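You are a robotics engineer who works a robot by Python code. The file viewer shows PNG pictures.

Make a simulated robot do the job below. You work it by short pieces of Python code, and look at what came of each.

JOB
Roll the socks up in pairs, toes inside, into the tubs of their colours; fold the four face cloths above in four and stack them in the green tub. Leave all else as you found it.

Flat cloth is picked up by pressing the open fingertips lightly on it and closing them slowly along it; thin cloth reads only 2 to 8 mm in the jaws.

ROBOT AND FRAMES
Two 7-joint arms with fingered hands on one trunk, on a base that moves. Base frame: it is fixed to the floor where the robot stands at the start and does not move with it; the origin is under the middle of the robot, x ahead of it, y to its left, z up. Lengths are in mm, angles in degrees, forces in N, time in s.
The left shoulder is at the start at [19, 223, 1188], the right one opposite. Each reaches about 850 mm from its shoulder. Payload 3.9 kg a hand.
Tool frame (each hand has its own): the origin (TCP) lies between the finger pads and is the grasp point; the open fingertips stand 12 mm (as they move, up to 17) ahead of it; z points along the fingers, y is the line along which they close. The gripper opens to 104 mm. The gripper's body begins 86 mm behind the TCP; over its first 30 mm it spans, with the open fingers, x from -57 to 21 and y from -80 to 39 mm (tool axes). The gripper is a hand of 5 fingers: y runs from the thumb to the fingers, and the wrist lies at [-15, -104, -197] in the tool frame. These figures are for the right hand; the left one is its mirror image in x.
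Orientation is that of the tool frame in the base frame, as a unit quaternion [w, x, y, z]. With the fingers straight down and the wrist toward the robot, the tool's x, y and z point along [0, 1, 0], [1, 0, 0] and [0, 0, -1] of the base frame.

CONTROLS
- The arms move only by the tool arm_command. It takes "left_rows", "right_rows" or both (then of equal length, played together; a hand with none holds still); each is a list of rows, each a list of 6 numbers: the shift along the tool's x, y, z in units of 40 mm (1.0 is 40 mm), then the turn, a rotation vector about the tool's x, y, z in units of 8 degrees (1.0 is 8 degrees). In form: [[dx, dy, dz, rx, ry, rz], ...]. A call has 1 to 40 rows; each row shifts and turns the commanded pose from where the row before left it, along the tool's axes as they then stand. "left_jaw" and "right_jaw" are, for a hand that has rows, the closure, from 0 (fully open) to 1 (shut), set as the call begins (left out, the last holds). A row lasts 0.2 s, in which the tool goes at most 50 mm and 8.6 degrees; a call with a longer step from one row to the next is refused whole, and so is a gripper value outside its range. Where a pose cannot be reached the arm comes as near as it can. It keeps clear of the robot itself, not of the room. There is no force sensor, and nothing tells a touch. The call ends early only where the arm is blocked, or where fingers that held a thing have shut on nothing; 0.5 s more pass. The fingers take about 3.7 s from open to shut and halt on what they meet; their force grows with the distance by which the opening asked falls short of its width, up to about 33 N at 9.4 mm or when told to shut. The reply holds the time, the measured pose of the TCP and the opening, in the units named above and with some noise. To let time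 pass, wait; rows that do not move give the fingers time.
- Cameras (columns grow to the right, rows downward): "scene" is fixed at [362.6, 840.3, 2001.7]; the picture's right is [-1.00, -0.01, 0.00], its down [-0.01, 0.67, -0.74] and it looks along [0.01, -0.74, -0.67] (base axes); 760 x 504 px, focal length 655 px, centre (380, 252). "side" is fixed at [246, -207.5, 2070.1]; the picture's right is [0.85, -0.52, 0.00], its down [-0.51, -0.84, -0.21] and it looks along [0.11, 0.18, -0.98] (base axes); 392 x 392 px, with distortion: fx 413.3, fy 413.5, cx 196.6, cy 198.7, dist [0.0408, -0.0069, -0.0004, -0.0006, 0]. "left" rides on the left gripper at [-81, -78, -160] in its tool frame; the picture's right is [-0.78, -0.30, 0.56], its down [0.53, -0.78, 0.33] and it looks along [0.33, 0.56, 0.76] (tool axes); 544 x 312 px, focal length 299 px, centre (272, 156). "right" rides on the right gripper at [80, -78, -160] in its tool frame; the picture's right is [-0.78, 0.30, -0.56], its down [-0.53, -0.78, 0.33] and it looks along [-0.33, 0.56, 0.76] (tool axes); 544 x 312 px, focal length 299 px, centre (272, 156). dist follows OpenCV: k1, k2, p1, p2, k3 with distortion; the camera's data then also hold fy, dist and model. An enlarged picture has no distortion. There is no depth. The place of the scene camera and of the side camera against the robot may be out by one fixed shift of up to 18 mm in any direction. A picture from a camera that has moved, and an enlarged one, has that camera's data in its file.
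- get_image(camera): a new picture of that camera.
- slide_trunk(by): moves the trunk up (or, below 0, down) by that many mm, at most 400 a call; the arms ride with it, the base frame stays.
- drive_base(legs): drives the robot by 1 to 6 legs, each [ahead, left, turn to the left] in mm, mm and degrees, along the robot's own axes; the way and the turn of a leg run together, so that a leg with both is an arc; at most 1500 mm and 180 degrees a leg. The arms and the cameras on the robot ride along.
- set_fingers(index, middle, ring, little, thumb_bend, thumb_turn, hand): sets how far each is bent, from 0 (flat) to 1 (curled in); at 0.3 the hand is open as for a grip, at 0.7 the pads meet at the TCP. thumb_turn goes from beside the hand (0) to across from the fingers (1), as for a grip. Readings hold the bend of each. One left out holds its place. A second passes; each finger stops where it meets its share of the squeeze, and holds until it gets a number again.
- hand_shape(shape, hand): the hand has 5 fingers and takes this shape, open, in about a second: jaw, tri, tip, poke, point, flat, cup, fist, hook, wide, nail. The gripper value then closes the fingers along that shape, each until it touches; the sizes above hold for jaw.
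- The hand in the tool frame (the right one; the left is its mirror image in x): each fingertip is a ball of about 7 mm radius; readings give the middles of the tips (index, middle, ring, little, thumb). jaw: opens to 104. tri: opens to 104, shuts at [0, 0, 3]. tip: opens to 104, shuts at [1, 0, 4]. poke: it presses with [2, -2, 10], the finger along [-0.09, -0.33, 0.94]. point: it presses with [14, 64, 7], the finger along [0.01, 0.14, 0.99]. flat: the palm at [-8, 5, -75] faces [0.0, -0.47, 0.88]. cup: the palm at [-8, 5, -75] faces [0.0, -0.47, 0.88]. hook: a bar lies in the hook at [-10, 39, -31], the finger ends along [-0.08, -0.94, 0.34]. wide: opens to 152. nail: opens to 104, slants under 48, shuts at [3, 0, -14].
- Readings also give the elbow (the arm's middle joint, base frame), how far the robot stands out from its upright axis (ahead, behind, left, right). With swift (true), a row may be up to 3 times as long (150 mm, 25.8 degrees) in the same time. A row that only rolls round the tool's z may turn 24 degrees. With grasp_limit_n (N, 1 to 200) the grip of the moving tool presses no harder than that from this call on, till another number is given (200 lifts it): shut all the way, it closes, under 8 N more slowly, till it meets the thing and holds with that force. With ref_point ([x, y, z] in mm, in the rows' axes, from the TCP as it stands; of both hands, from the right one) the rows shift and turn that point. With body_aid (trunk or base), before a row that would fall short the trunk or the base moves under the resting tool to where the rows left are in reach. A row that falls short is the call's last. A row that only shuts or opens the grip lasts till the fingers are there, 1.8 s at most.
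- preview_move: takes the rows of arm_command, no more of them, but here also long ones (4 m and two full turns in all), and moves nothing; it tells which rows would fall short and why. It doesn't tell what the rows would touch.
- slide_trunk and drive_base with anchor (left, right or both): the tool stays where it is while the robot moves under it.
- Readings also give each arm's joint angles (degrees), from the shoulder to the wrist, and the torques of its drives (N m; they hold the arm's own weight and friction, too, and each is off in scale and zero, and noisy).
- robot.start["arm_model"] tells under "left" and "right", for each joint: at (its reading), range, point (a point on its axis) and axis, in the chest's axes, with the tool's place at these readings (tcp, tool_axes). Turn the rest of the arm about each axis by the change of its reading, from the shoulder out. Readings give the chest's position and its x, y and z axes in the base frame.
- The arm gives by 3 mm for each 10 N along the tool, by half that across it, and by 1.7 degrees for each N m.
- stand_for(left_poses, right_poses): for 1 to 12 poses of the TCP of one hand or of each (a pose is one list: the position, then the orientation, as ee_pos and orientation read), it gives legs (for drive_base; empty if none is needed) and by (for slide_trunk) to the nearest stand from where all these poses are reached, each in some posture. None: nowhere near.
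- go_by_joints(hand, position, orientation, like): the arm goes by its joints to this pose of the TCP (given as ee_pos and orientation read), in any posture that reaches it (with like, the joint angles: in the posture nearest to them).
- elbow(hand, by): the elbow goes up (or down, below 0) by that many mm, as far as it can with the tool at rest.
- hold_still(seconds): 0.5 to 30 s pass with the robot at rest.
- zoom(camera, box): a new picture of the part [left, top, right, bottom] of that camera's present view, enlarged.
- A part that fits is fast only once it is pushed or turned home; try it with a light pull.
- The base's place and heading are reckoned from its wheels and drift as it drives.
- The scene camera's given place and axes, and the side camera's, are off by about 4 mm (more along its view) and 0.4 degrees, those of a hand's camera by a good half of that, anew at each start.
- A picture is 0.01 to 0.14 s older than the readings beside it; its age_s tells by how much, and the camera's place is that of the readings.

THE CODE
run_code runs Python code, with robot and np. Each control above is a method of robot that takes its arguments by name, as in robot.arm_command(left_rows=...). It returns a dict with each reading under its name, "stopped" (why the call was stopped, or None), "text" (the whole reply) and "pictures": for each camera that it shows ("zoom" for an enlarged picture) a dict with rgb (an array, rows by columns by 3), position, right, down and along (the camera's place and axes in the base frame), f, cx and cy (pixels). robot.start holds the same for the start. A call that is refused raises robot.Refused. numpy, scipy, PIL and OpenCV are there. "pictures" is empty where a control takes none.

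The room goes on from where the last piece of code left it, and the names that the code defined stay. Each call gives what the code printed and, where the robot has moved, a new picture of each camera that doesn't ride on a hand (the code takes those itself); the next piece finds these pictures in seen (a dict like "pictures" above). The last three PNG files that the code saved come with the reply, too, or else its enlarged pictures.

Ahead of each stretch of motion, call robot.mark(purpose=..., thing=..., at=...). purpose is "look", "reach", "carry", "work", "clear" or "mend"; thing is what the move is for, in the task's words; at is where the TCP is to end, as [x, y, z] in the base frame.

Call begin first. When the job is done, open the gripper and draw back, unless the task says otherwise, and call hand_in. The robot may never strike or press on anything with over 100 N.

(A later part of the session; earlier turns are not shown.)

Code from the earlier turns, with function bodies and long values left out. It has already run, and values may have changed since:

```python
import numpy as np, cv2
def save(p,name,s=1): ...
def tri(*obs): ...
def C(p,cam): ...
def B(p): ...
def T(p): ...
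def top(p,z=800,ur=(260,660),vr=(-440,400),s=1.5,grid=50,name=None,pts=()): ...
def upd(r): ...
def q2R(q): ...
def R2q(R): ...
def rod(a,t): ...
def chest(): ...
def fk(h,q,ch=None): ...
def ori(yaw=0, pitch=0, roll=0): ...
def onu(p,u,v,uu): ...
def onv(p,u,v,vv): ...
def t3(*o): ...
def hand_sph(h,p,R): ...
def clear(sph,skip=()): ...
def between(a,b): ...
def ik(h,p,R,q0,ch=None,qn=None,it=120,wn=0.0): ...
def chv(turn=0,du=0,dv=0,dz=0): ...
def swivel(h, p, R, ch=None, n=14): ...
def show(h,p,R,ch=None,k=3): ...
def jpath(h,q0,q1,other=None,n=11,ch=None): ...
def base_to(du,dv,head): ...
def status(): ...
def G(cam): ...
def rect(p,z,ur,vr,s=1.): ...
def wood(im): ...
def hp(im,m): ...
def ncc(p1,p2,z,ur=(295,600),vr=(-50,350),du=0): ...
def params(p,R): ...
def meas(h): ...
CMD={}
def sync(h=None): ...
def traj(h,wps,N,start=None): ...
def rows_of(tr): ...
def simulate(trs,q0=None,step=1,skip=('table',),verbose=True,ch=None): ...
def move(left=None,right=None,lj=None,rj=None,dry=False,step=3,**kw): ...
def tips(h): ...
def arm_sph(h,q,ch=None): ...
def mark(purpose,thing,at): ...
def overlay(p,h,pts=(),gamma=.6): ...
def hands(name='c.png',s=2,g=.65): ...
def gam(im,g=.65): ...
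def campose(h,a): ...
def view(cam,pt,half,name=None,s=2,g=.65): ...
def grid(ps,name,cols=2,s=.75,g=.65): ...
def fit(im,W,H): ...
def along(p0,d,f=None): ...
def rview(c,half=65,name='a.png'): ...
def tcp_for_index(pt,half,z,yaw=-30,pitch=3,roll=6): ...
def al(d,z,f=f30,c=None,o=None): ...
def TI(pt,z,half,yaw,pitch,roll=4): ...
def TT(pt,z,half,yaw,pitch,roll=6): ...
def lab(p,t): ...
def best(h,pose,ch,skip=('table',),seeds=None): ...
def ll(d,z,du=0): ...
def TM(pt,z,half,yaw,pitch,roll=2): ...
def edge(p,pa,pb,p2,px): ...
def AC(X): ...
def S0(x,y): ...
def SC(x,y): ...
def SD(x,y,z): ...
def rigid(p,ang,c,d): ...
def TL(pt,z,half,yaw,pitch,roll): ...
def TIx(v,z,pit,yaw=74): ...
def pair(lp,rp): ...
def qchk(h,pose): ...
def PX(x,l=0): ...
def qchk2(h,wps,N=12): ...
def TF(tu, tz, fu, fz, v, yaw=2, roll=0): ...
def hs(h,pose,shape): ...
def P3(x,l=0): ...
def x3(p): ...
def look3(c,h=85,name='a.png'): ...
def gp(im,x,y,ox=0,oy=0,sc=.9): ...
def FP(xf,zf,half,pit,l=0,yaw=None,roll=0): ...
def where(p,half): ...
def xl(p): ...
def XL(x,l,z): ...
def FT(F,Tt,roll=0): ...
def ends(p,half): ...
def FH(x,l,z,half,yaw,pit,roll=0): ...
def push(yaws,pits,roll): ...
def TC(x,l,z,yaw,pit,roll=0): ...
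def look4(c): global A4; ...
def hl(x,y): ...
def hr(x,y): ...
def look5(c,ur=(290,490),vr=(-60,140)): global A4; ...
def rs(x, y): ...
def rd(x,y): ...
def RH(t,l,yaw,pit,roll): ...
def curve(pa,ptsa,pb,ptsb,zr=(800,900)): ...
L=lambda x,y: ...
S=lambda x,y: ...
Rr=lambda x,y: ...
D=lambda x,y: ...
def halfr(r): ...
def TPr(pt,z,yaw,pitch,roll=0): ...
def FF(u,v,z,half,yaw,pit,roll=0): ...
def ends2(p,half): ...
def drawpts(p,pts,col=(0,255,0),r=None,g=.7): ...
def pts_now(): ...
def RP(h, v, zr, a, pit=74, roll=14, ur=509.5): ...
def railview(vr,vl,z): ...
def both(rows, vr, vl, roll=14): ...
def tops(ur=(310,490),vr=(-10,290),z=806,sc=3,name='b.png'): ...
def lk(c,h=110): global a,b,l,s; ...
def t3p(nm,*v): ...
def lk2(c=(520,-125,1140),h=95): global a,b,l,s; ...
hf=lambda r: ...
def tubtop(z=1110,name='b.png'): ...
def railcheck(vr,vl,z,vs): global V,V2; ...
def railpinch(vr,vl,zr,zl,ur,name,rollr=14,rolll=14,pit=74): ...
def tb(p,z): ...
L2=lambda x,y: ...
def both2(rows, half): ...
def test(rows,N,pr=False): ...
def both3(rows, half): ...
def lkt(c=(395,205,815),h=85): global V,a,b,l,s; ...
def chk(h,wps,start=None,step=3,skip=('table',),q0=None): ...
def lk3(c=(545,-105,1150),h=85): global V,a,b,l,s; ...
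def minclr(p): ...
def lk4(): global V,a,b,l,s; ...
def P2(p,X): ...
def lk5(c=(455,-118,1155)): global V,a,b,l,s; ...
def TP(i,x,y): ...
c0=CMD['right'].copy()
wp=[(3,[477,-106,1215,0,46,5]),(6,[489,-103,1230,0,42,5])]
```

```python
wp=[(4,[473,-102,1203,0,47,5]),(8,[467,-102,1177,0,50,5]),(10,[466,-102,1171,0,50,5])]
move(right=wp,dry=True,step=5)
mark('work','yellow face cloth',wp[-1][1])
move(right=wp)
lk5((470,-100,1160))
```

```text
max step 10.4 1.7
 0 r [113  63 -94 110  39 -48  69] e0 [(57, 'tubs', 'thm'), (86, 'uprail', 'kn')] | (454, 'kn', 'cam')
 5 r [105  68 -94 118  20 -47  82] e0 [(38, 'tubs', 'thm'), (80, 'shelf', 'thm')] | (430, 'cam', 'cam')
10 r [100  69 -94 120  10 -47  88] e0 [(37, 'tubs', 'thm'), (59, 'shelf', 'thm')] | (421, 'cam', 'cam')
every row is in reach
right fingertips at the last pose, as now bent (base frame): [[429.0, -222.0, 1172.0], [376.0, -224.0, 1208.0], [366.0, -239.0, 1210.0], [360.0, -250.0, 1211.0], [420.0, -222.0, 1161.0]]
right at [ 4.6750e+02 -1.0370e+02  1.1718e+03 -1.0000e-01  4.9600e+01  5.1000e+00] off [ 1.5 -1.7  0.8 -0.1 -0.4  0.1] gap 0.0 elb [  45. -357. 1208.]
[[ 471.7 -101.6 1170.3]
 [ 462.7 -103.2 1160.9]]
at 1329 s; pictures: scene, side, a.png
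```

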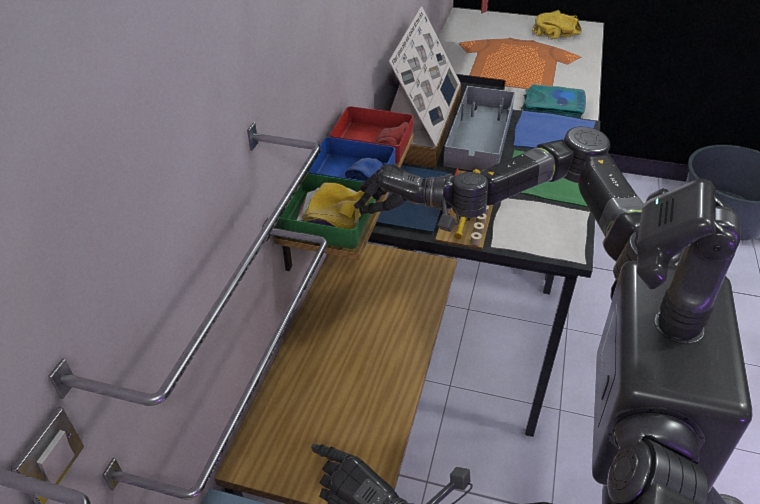

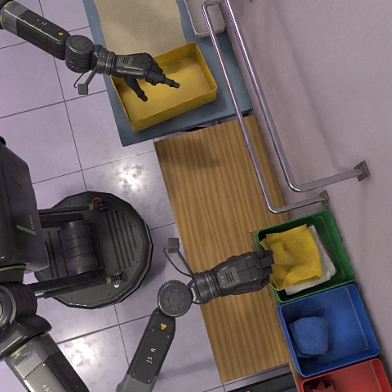

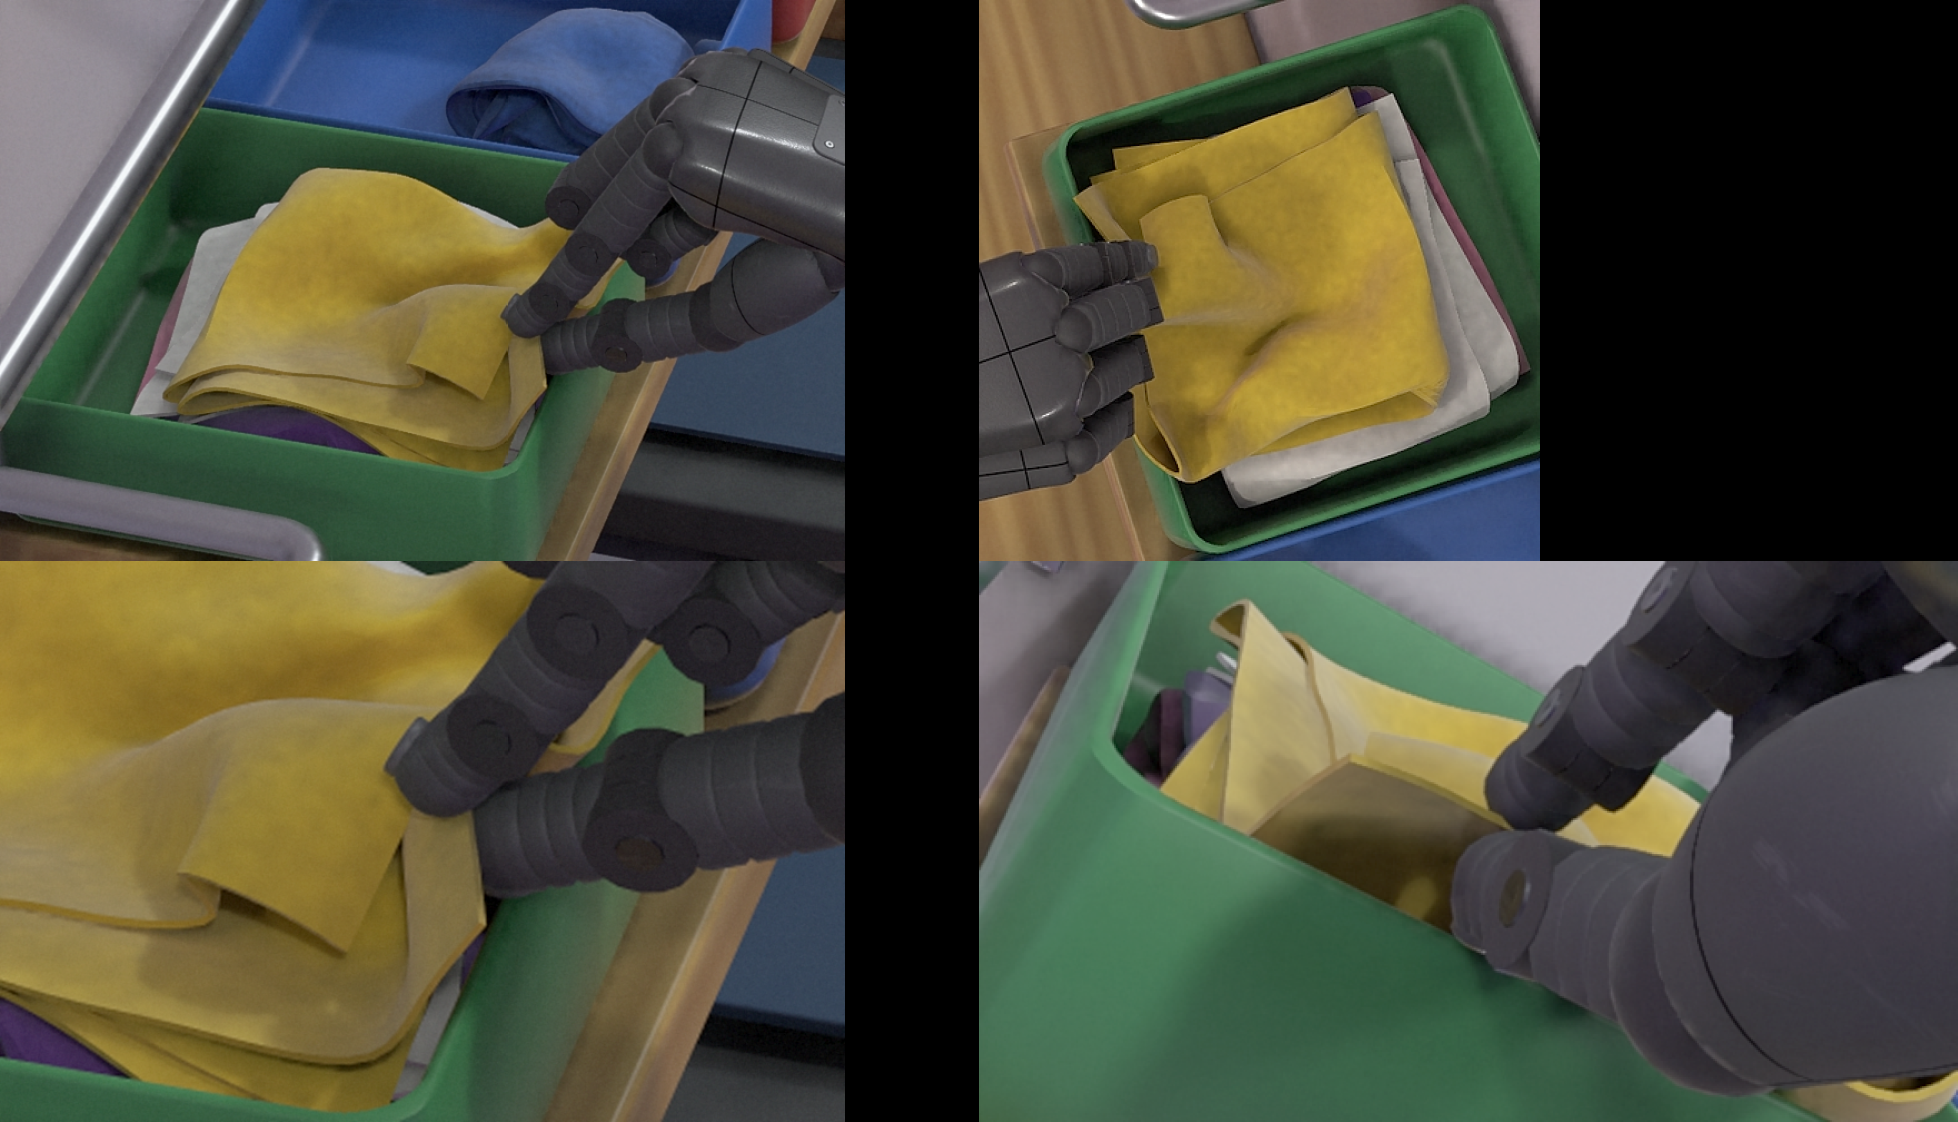

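```python
wp=[(3,TT((459.5,-102),1162,17,0,50,5)),(6,TT((450,-101),1174,17.4,0,46,5)),(9,TT((452,-97),1196,17.4,0,40,5))]
move(right=wp,dry=True,step=3)
mark('clear','yellow face cloth',wp[-1][1])
move(right=wp,rj=0.8)
lk5((490,-85,1150))
```

```text
max step 9.3 2.5
 0 r [100  69 -94 120  10 -47  89] e0 [(37, 'tubs', 'thm'), (59, 'shelf', 'thm')] | (421, 'cam', 'cam')
 3 r [101  69 -94 120  11 -47  88] e0 [(35, 'tubs', 'thm'), (63, 'shelf', 'thm')] | (423, 'cam', 'cam')
 6 r [106  69 -95 120  22 -48  81] e0 [(47, 'tubs', 'thm'), (81, 'shelf', 'thm')] | (427, 'cam', 'cam')
 9 r [112  66 -95 116  38 -51  71] e0 [(58, 'tubs', 'thm'), (103, 'uprail', 'fm')] | (438, 'cam', 'cam')
every row is in reach
right fingertips at the last pose, as now bent (base frame): [[428.0, -217.0, 1210.0], [382.0, -221.0, 1254.0], [371.0, -236.0, 1257.0], [366.0, -247.0, 1258.0], [417.0, -216.0, 1201.0]]
right at [ 4.6500e+02 -9.8600e+01  1.2109e+03  2.0000e-01  3.9900e+01  4.7000e+00] off [ 1.7 -1.3  1.3  0.2 -0.1 -0.3] gap 23.0 elb [  56. -349. 1240.]
[[ 481.3  -98.4 1219.5]
 [ 453.1  -98.5 1196.6]]
at 1334 s; pictures: scene, side, a.png
```

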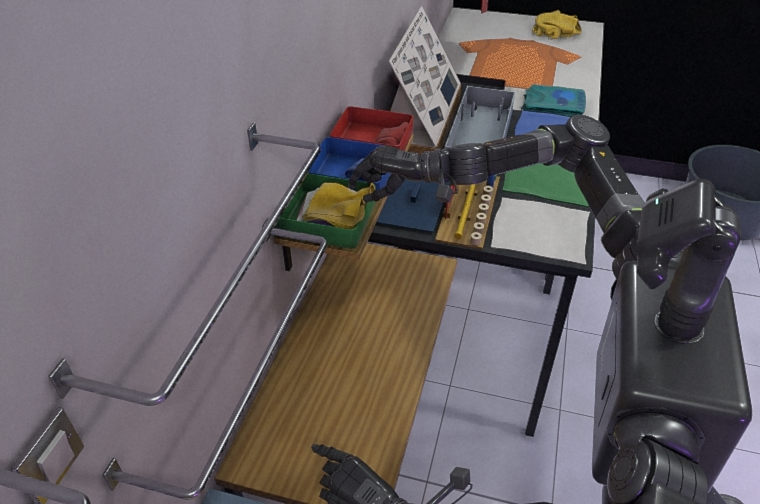

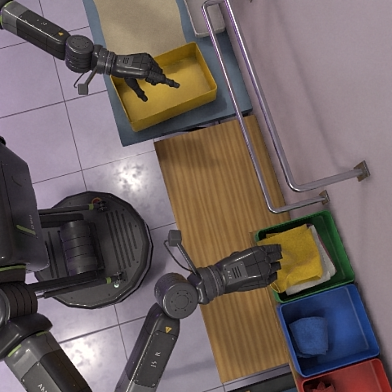

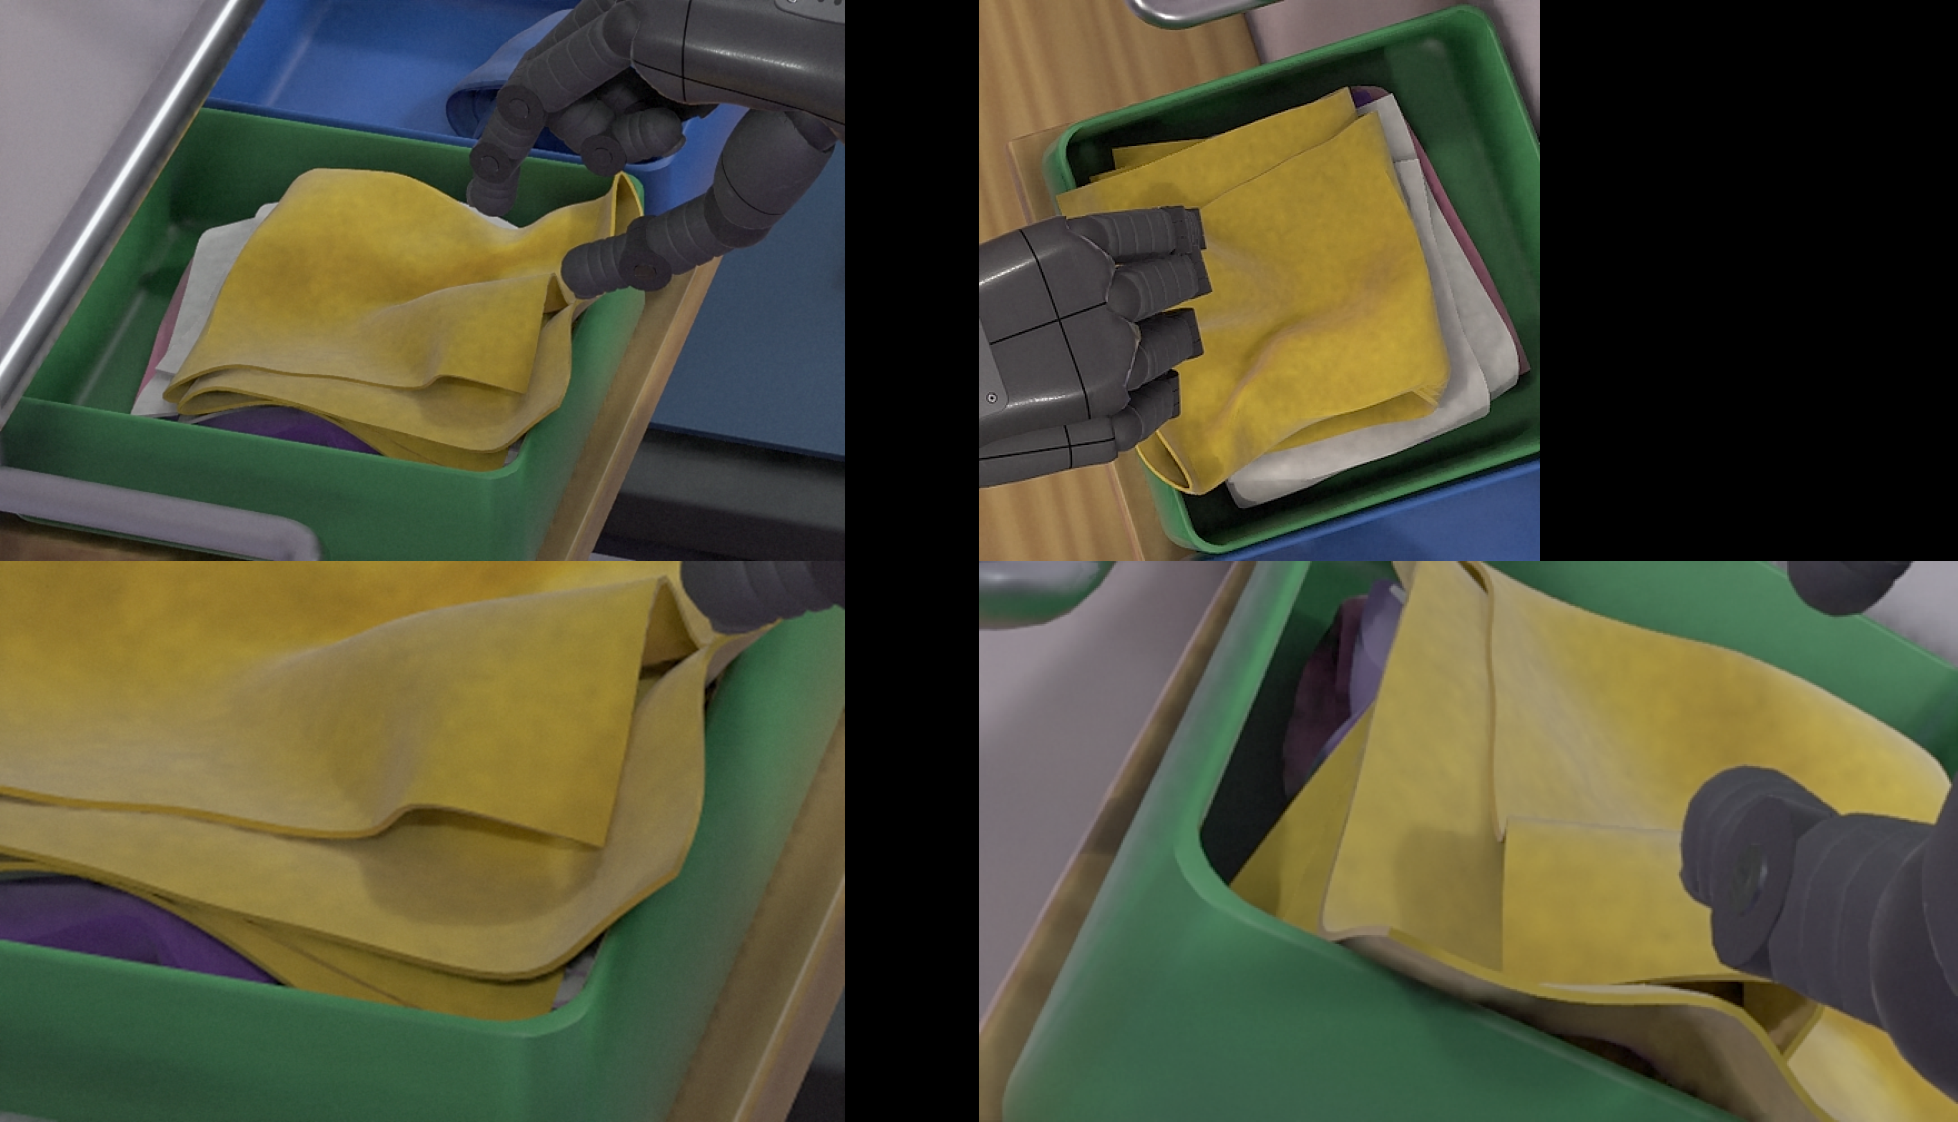

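```python
V=[view('scene',(520,-85,1148),70,s=1),view('side',(515,-105,1150),80,s=1),view('right',(510,-80,1145),60,s=1),view('scene',(490,-165,1155),55,s=1)]
grid(V,'a.png',cols=2,s=.9,g=.7);a,s,l,b=V
save(np.array(top(view('side',(530,-125,1150),125,s=1.5),z=1150,ur=(420,650),vr=(-225,-25),s=4,grid=20)),'b.png')
```

```text
at 1337 s; pictures: a.png, b.png
```

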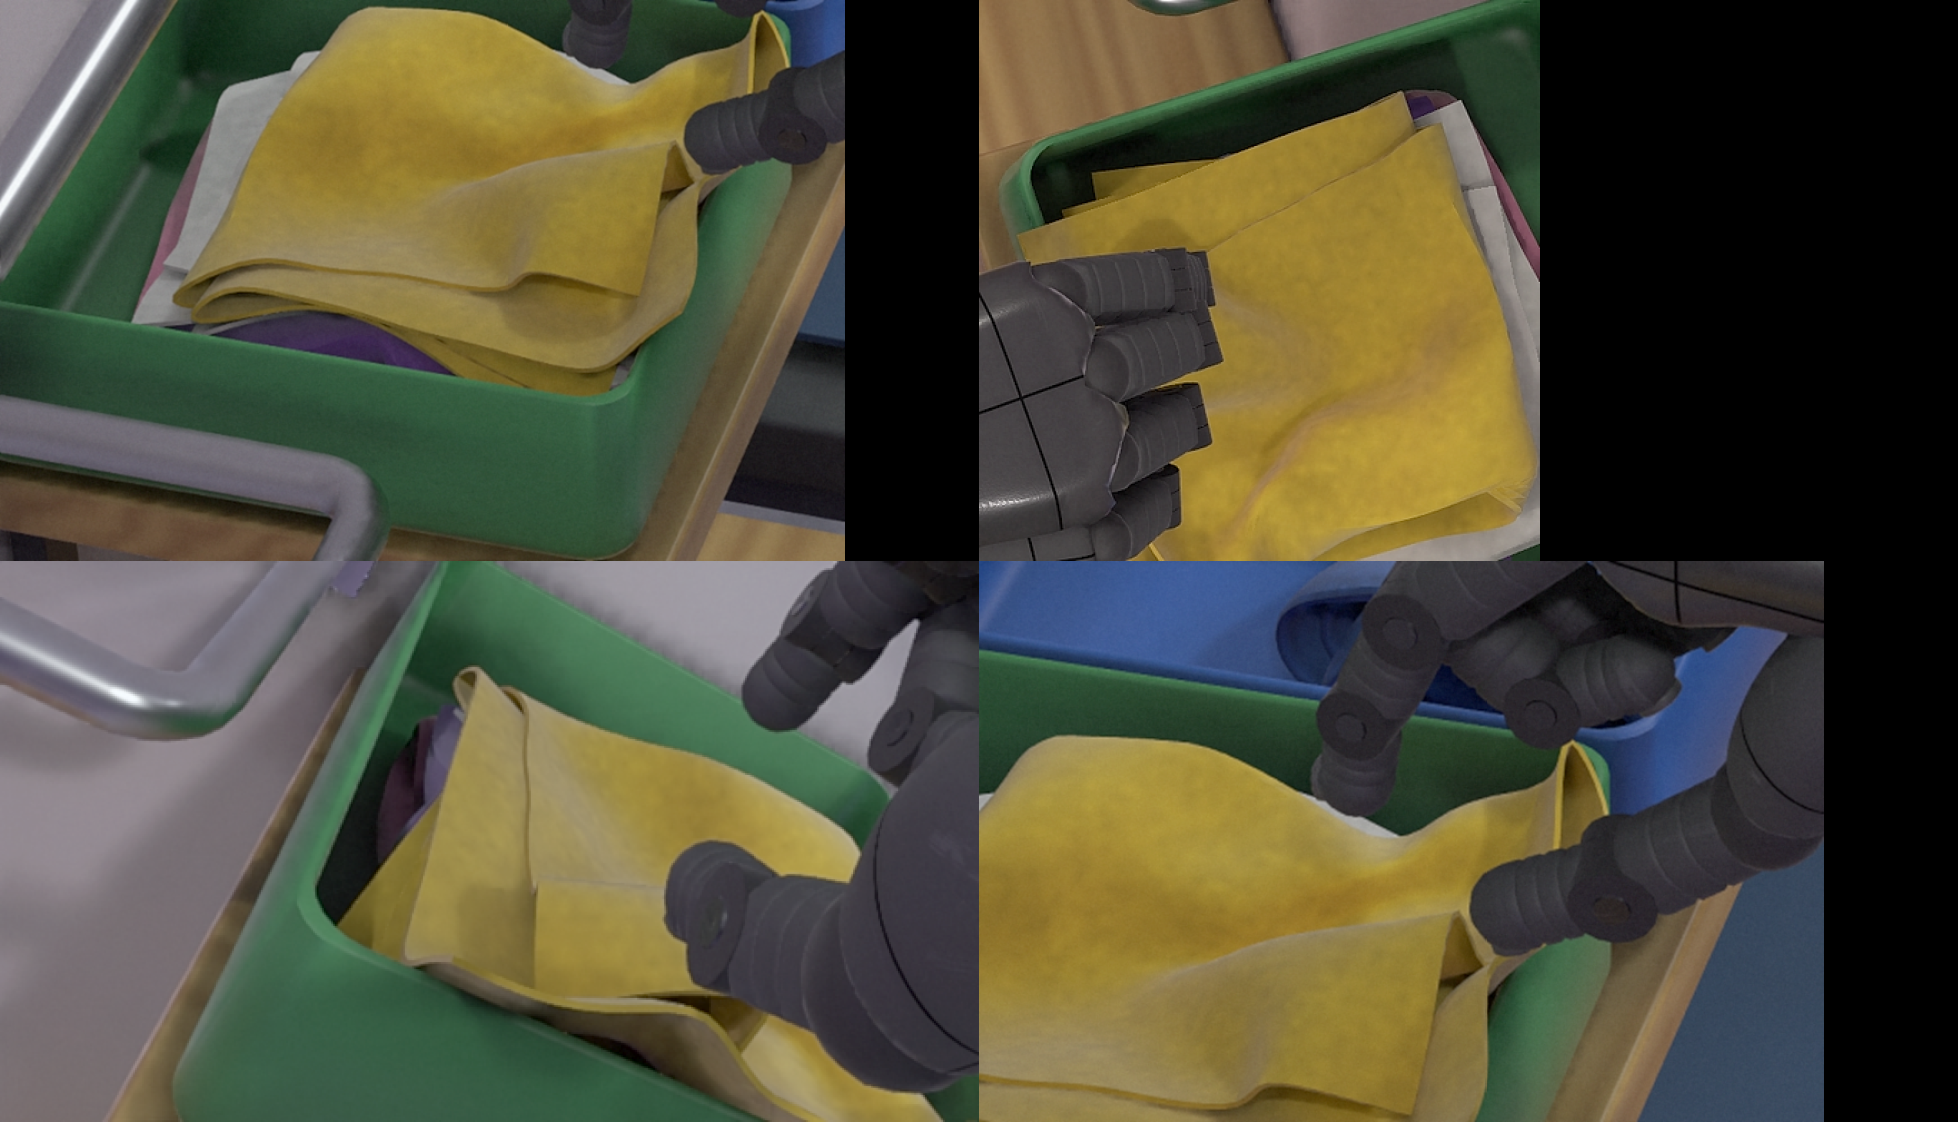

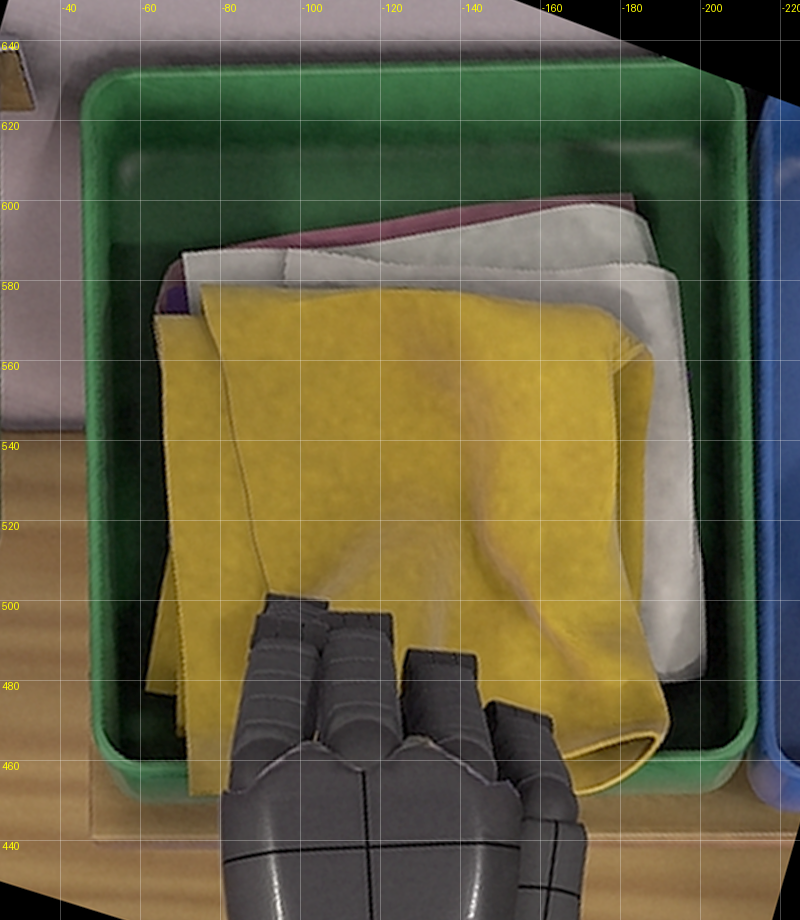

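```python
def curve3(iA,ptsA,iB,ptsB):
    ptsB=np.array(ptsB,float);d=np.r_[0,np.cumsum(np.linalg.norm(np.diff(ptsB,axis=0),axis=1))];t=np.linspace(0,d[-1],200)
    PB=np.c_[np.interp(t,d,ptsB[:,0]),np.interp(t,d,ptsB[:,1])]
    for p in ptsA:
        best=None
        for q in PB:
            X,e=tri(TP(iA,*p),TP(iB,*q))
            if best is None or sum(e)<best[0]: best=(sum(e),T(X))
        print(p,best[1].round(1),round(best[0],1))
print('inner');curve3(0,[(195,310),(240,290),(280,290),(330,304),(400,323),(480,347),(560,367),(600,366),(640,338),(682,310)],1,[(1403,92),(1380,102),(1300,130),(1225,156),(1140,190),(1018,234)])
print('outer');curve3(0,[(176,297),(220,272),(270,262),(330,270),(400,276),(490,290)],1,[(1440,124),(1418,130),(1385,157),(1330,185),(1270,218),(1210,249)])
t3p('outer corner',TP(0,637,295),TP(2,535,985))
t3p('outer pleat',TP(0,530,273),TP(2,538,882))
t3p('inner corner',TP(0,682,310),TP(1,1018,234),TP(2,445,962))
t3p('F1 corner',TP(0,762,13),TP(3,1572,743))
```

```text
inner
(195, 310) [ 573.1  -63.4 1144.9] 0.2
(240, 290) [ 561.1  -64.9 1152.5] 0.2
(280, 290) [ 550.9  -65.6 1154.2] 0.0
(330, 304) [ 538.2  -66.2 1152.1] 0.0
(400, 323) [ 520.3  -66.9 1149.3] 0.2
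(480, 347) [ 500.6  -68.4 1144.8] 0.2
(560, 367) [ 480.4  -69.9 1141.6] 0.2
(600, 366) [ 470.2  -70.6 1143.6] 0.0
(640, 338) [ 460.   -71.8 1153.7] 0.0
(682, 310) [ 449.4  -73.  1163.9] 0.0
outer
(176, 297) [ 582.8  -74.8 1137.9] 0.8
(220, 272) [ 571.2  -75.9 1147.7] 0.2
(270, 262) [ 559.2  -80.4 1149.9] 0.0
(330, 270) [ 544.6  -83.1 1148.4] 0.2
(400, 276) [ 527.5  -86.8 1147.2] 0.0
(490, 290) [ 505.4  -91.1 1144.1] 0.0
outer corner [ 467.  -92. 1151.] [0.7, 0.7]
outer pleat [ 494.  -89. 1153.] [0.3, 0.3]
inner corner [ 449.  -72. 1164.] [0.7, 0.7, 1.2]
F1 corner [ 131.  909. 2005.] [0.0, 0.0]
at 1337 s; pictures: none, as the robot has not moved
```

```python
wp=[(4,TT((500,-84),1188,18.5,0,34,5)),(7,TT((525,-76),1168,18.5,0,30,5)),(10,TT((529,-75),1152,18.5,0,30,5))]
move(right=wp,dry=True,step=2)
```

```text
max step 17.4 2.0
 0 r [111  66 -94 116  38 -51  71] e0 [(58, 'tubs', 'thm'), (103, 'uprail', 'fm')] | (438, 'cam', 'cam')
 2 r [111  62 -94 110  41 -51  68] e0 [(44, 'tubs', 'thm'), (93, 'uprail', 'kn')] | (441, 'kn', 'cam')
 4 r [111  56 -95 102  47 -50  64] e0 [(31, 'tubs', 'thm'), (83, 'uprail', 'kn')] | (433, 'fm', 'cam')
 6 r [110  52 -96  96  51 -49  62] e0 [(21, 'tubs', 'thm'), (63, 'wall', 'fm')] | (425, 'fm', 'cam')
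 8 r [109  51 -96  94  50 -48  62] e0 [(8, 'tubs', 'thm'), (54, 'lowrail', 'thm')] | (418, 'fm', 'cam')
10 r [108  51 -97  94  49 -47  63] e0 [(-1, 'tubs', 'thm'), (50, 'lowrail', 'thm')] | (414, 'fm', 'cam')
every row is in reach
right fingertips at the last pose, as now bent (base frame): [[523.0, -223.0, 1171.0], [477.0, -224.0, 1203.0], [466.0, -238.0, 1208.0], [460.0, -250.0, 1212.0], [491.0, -214.0, 1153.0]]
at 1339 s; pictures: scene, side
```

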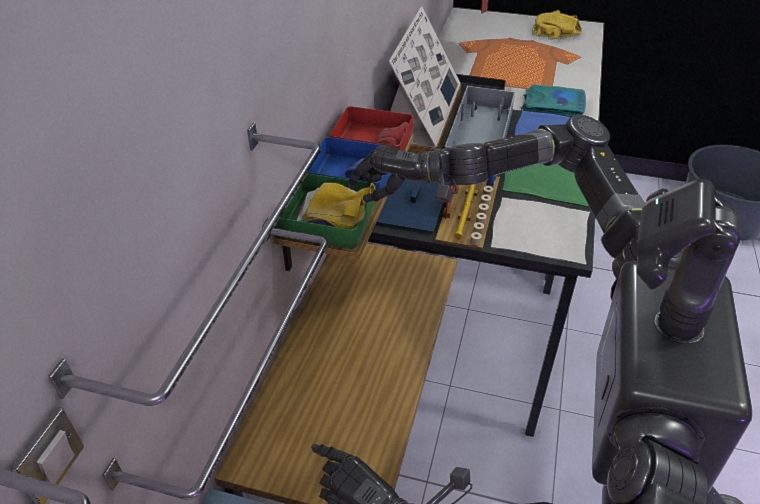

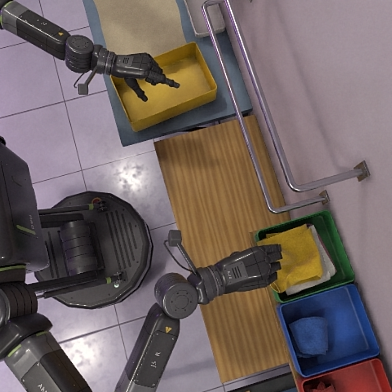

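```python
mark('reach','yellow face cloth',wp[-1][1])
move(right=wp)
def lk6(c=(520,-80,1150)):
    global a,s,l,b,V
    V=[view('scene',(515,-115,1155),85,s=1),view('side',(515,-125,1155),105,s=1),view('scene',c,55,s=1),view('right',c,55,s=1)]
    grid(V,'a.png',cols=2,s=.9,g=.7);a,s,l,b=V;print(np.round(tips('right')[[0,4]],1))
lk6()
```

```text
right at [ 5.4580e+02 -7.6900e+01  1.1648e+03  2.0000e-01  3.0100e+01  4.8000e+00] off [ 2.4 -1.6  0.8  0.2  0.1 -0.2] gap 23.0 elb [ 122. -299. 1256.]
[[ 563.4  -76.7 1170.4]
 [ 531.7  -76.9 1152.7]]
at 1343 s; pictures: scene, side, a.png
```

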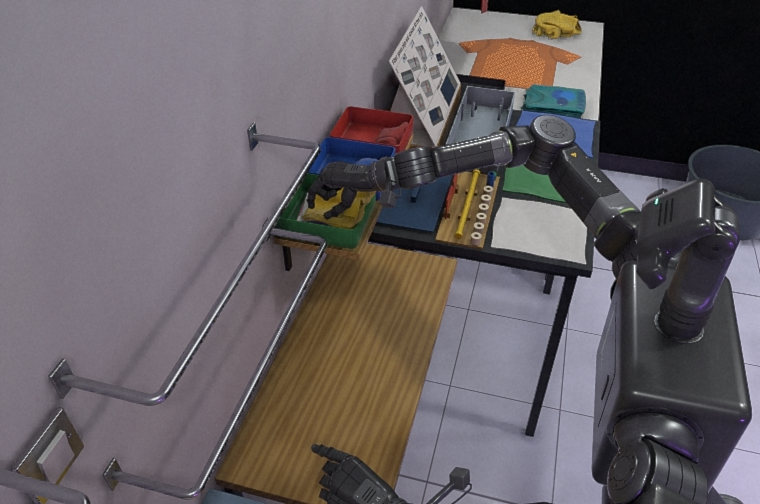

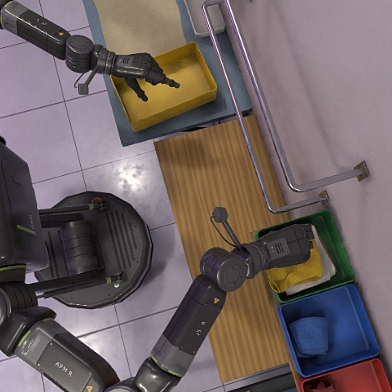

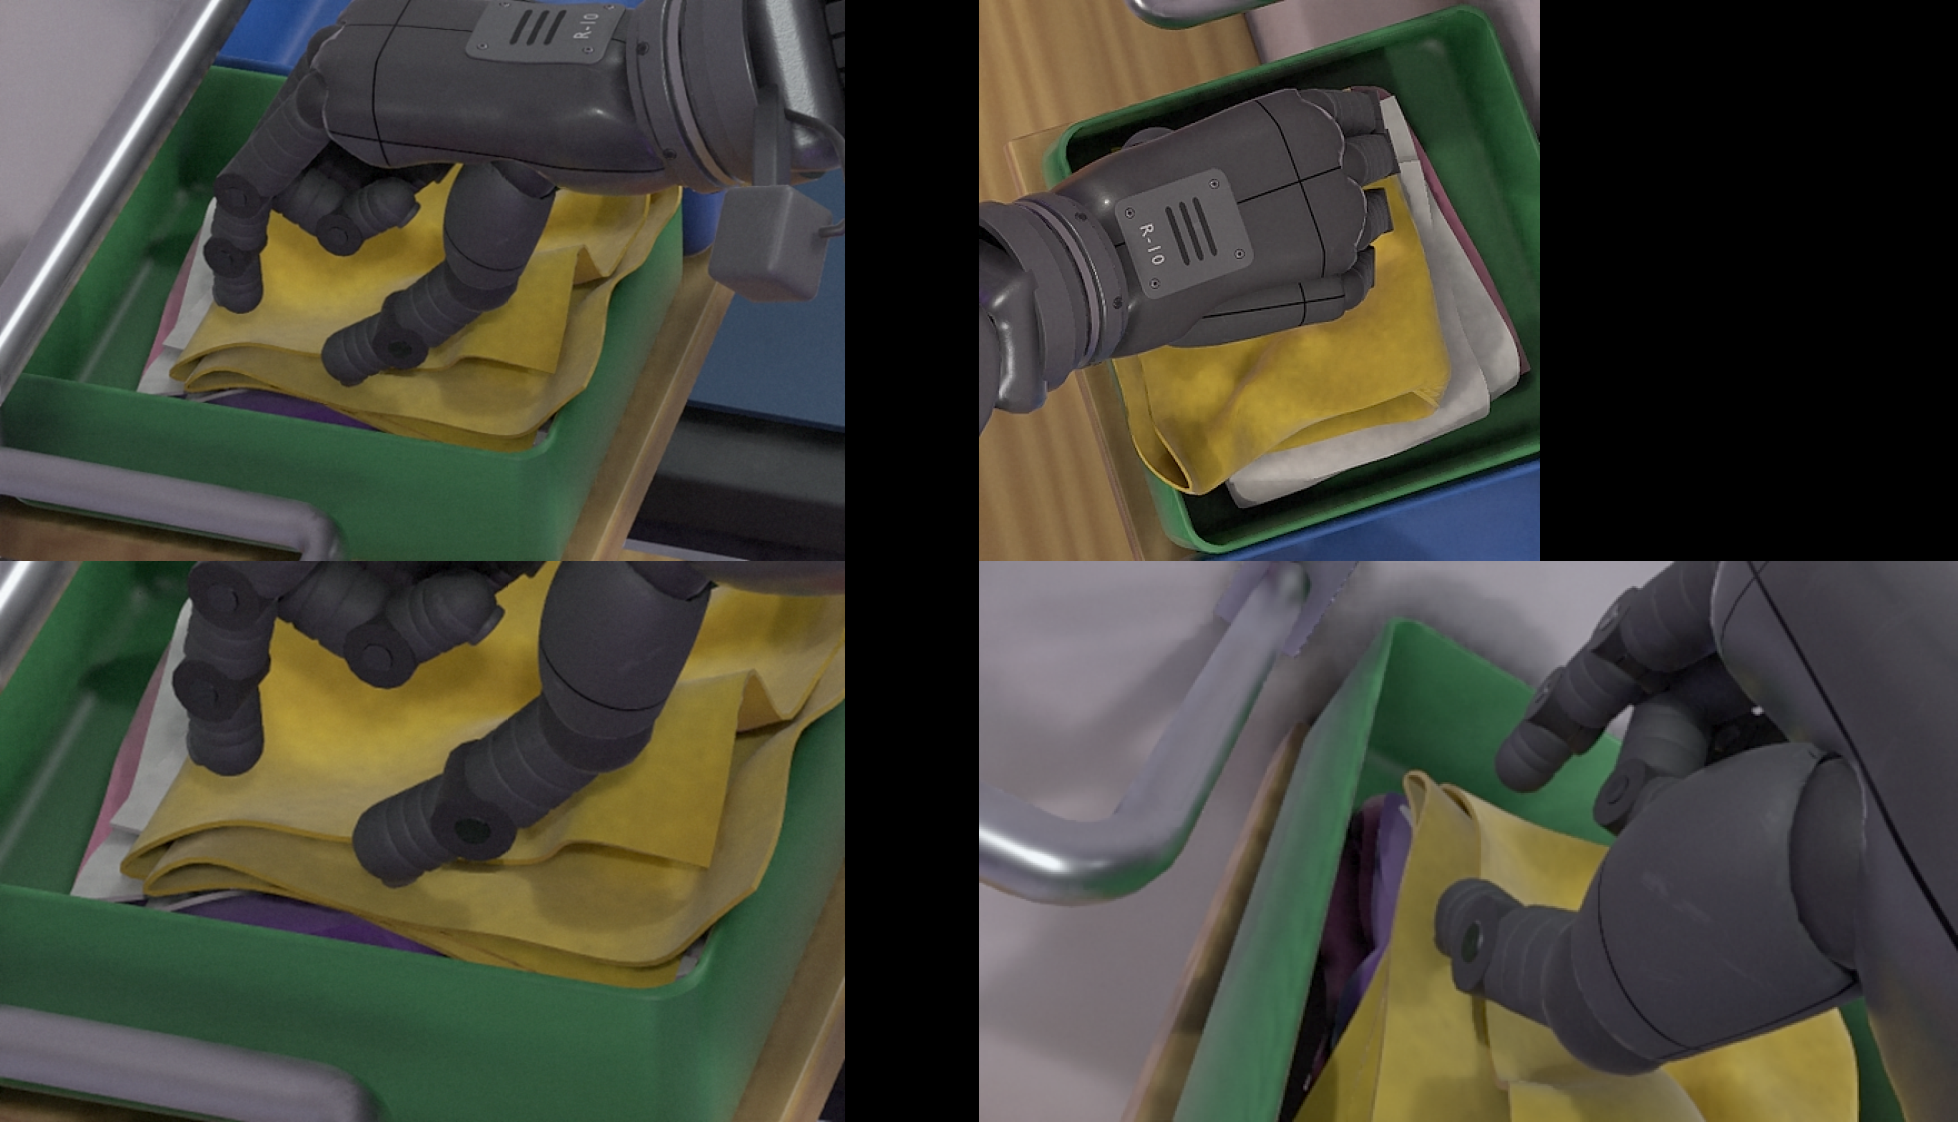

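```python
wp=[(3,TT((533,-75.5),1150,18.5,0,24,5)),(7,TT((541,-76),1149.5,18.5,0,22,5))]
move(right=wp,dry=True,step=4)
mark('work','yellow face cloth',wp[-1][1])
move(right=wp)
lk6()
```

```text
max step 2.8 2.7
 0 r [110  51 -99  95  49 -46  64] e0 [(-1, 'tubs', 'thm'), (50, 'lowrail', 'thm')] | (413, 'fm', 'cam')
 4 r [ 111   48 -100   88   61  -48   55] e0 [(2, 'tubs', 'thm'), (39, 'wall', 'fm')] | (421, 'fm', 'cam')
 7 r [ 111   46 -100   85   64  -48   53] e0 [(3, 'tubs', 'thm'), (32, 'wall', 'fm')] | (424, 'fm', 'cam')
every row is in reach
right fingertips at the last pose, as now bent (base frame): [[536.0, -228.0, 1163.0], [495.0, -230.0, 1202.0], [485.0, -245.0, 1208.0], [479.0, -256.0, 1212.0], [503.0, -218.0, 1150.0]]
right at [ 558.7  -78.4 1160.2    0.    22.     5.2] off [ 1.7 -2.1  0.8  0.   0.   0.2] gap 23.0 elb [ 139. -280. 1266.]
[[ 576.8  -78.2 1163.3]
 [ 543.   -78.3 1150.2]]
at 1347 s; pictures: scene, side, a.png
```

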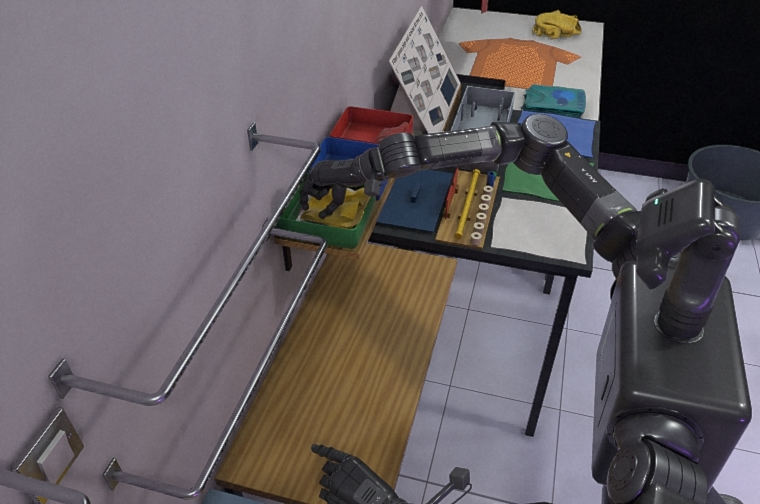

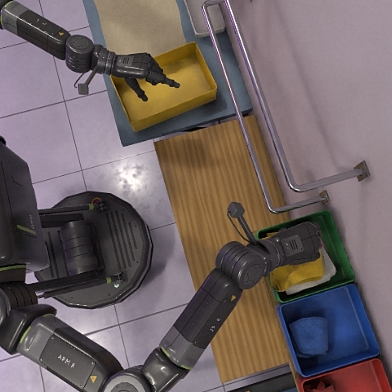

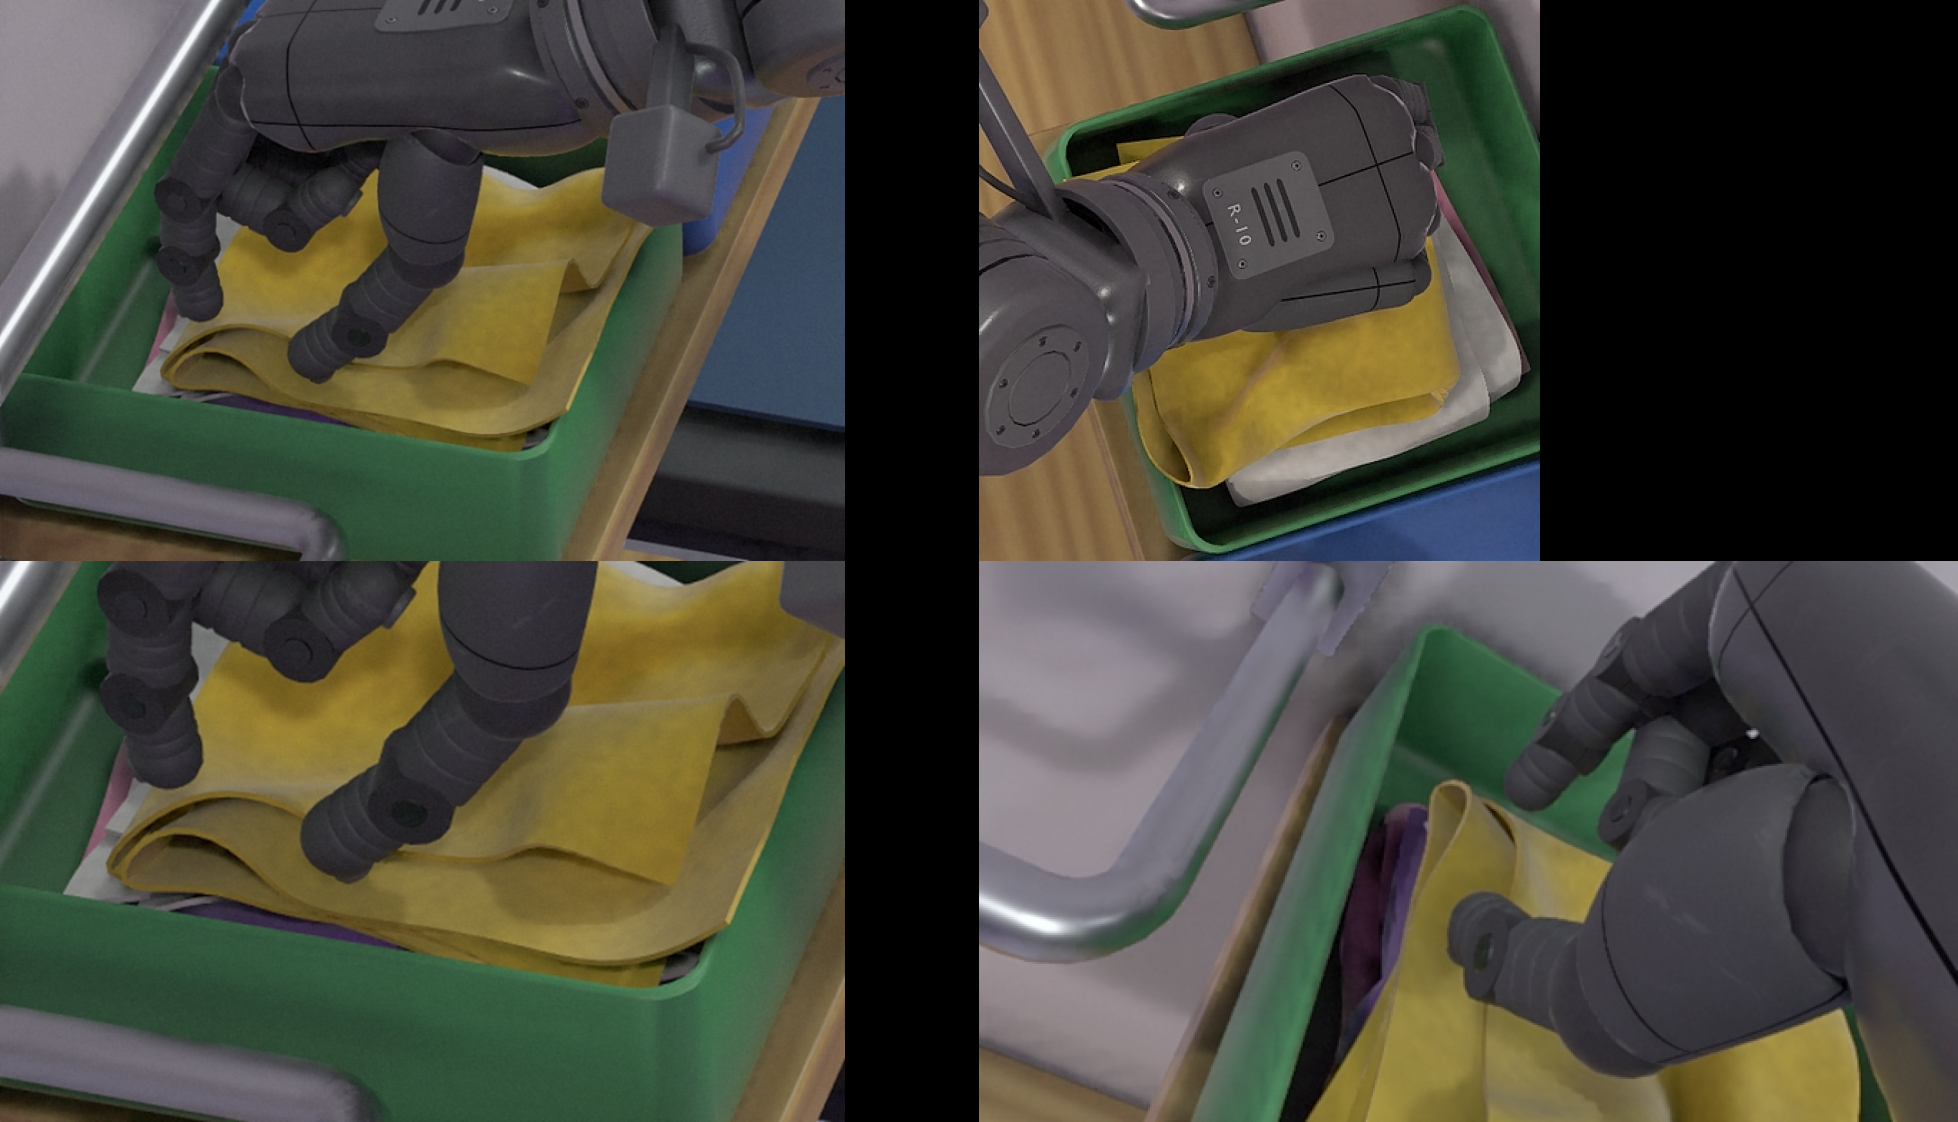

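```python
wp=[(4,TT((548,-76.5),1149,18.5,0,25,5)),(8,TT((555,-77),1148.5,18.5,0,27,5))]
move(right=wp,dry=True,step=4)
mark('work','yellow face cloth',wp[-1][1])
move(right=wp)
lk6()
```

```text
max step 2.2 1.0
 0 r [111  46 -99  85  64 -49  53] e0 [(3, 'tubs', 'thm'), (32, 'wall', 'fm')] | (424, 'fm', 'cam')
 4 r [110  47 -99  86  59 -46  55] e0 [(0, 'tubs', 'thm'), (28, 'wall', 'fm')] | (421, 'fm', 'cam')
 8 r [109  47 -99  85  56 -45  57] e0 [(-2, 'tubs', 'thm'), (23, 'wall', 'fm')] | (419, 'fm', 'cam')
every row is in reach
right fingertips at the last pose, as now bent (base frame): [[548.0, -232.0, 1165.0], [504.0, -234.0, 1200.0], [494.0, -248.0, 1206.0], [487.0, -259.0, 1209.0], [516.0, -223.0, 1150.0]]
right at [ 5.7200e+02 -7.9400e+01  1.1605e+03  2.0000e-01  2.6700e+01  4.9000e+00] off [ 2.  -2.1  0.8  0.2 -0.3 -0.1] gap 23.0 elb [ 140. -282. 1258.]
[[ 589.9  -79.2 1165.1]
 [ 557.2  -79.3 1149.2]]
at 1351 s; pictures: scene, side, a.png
```

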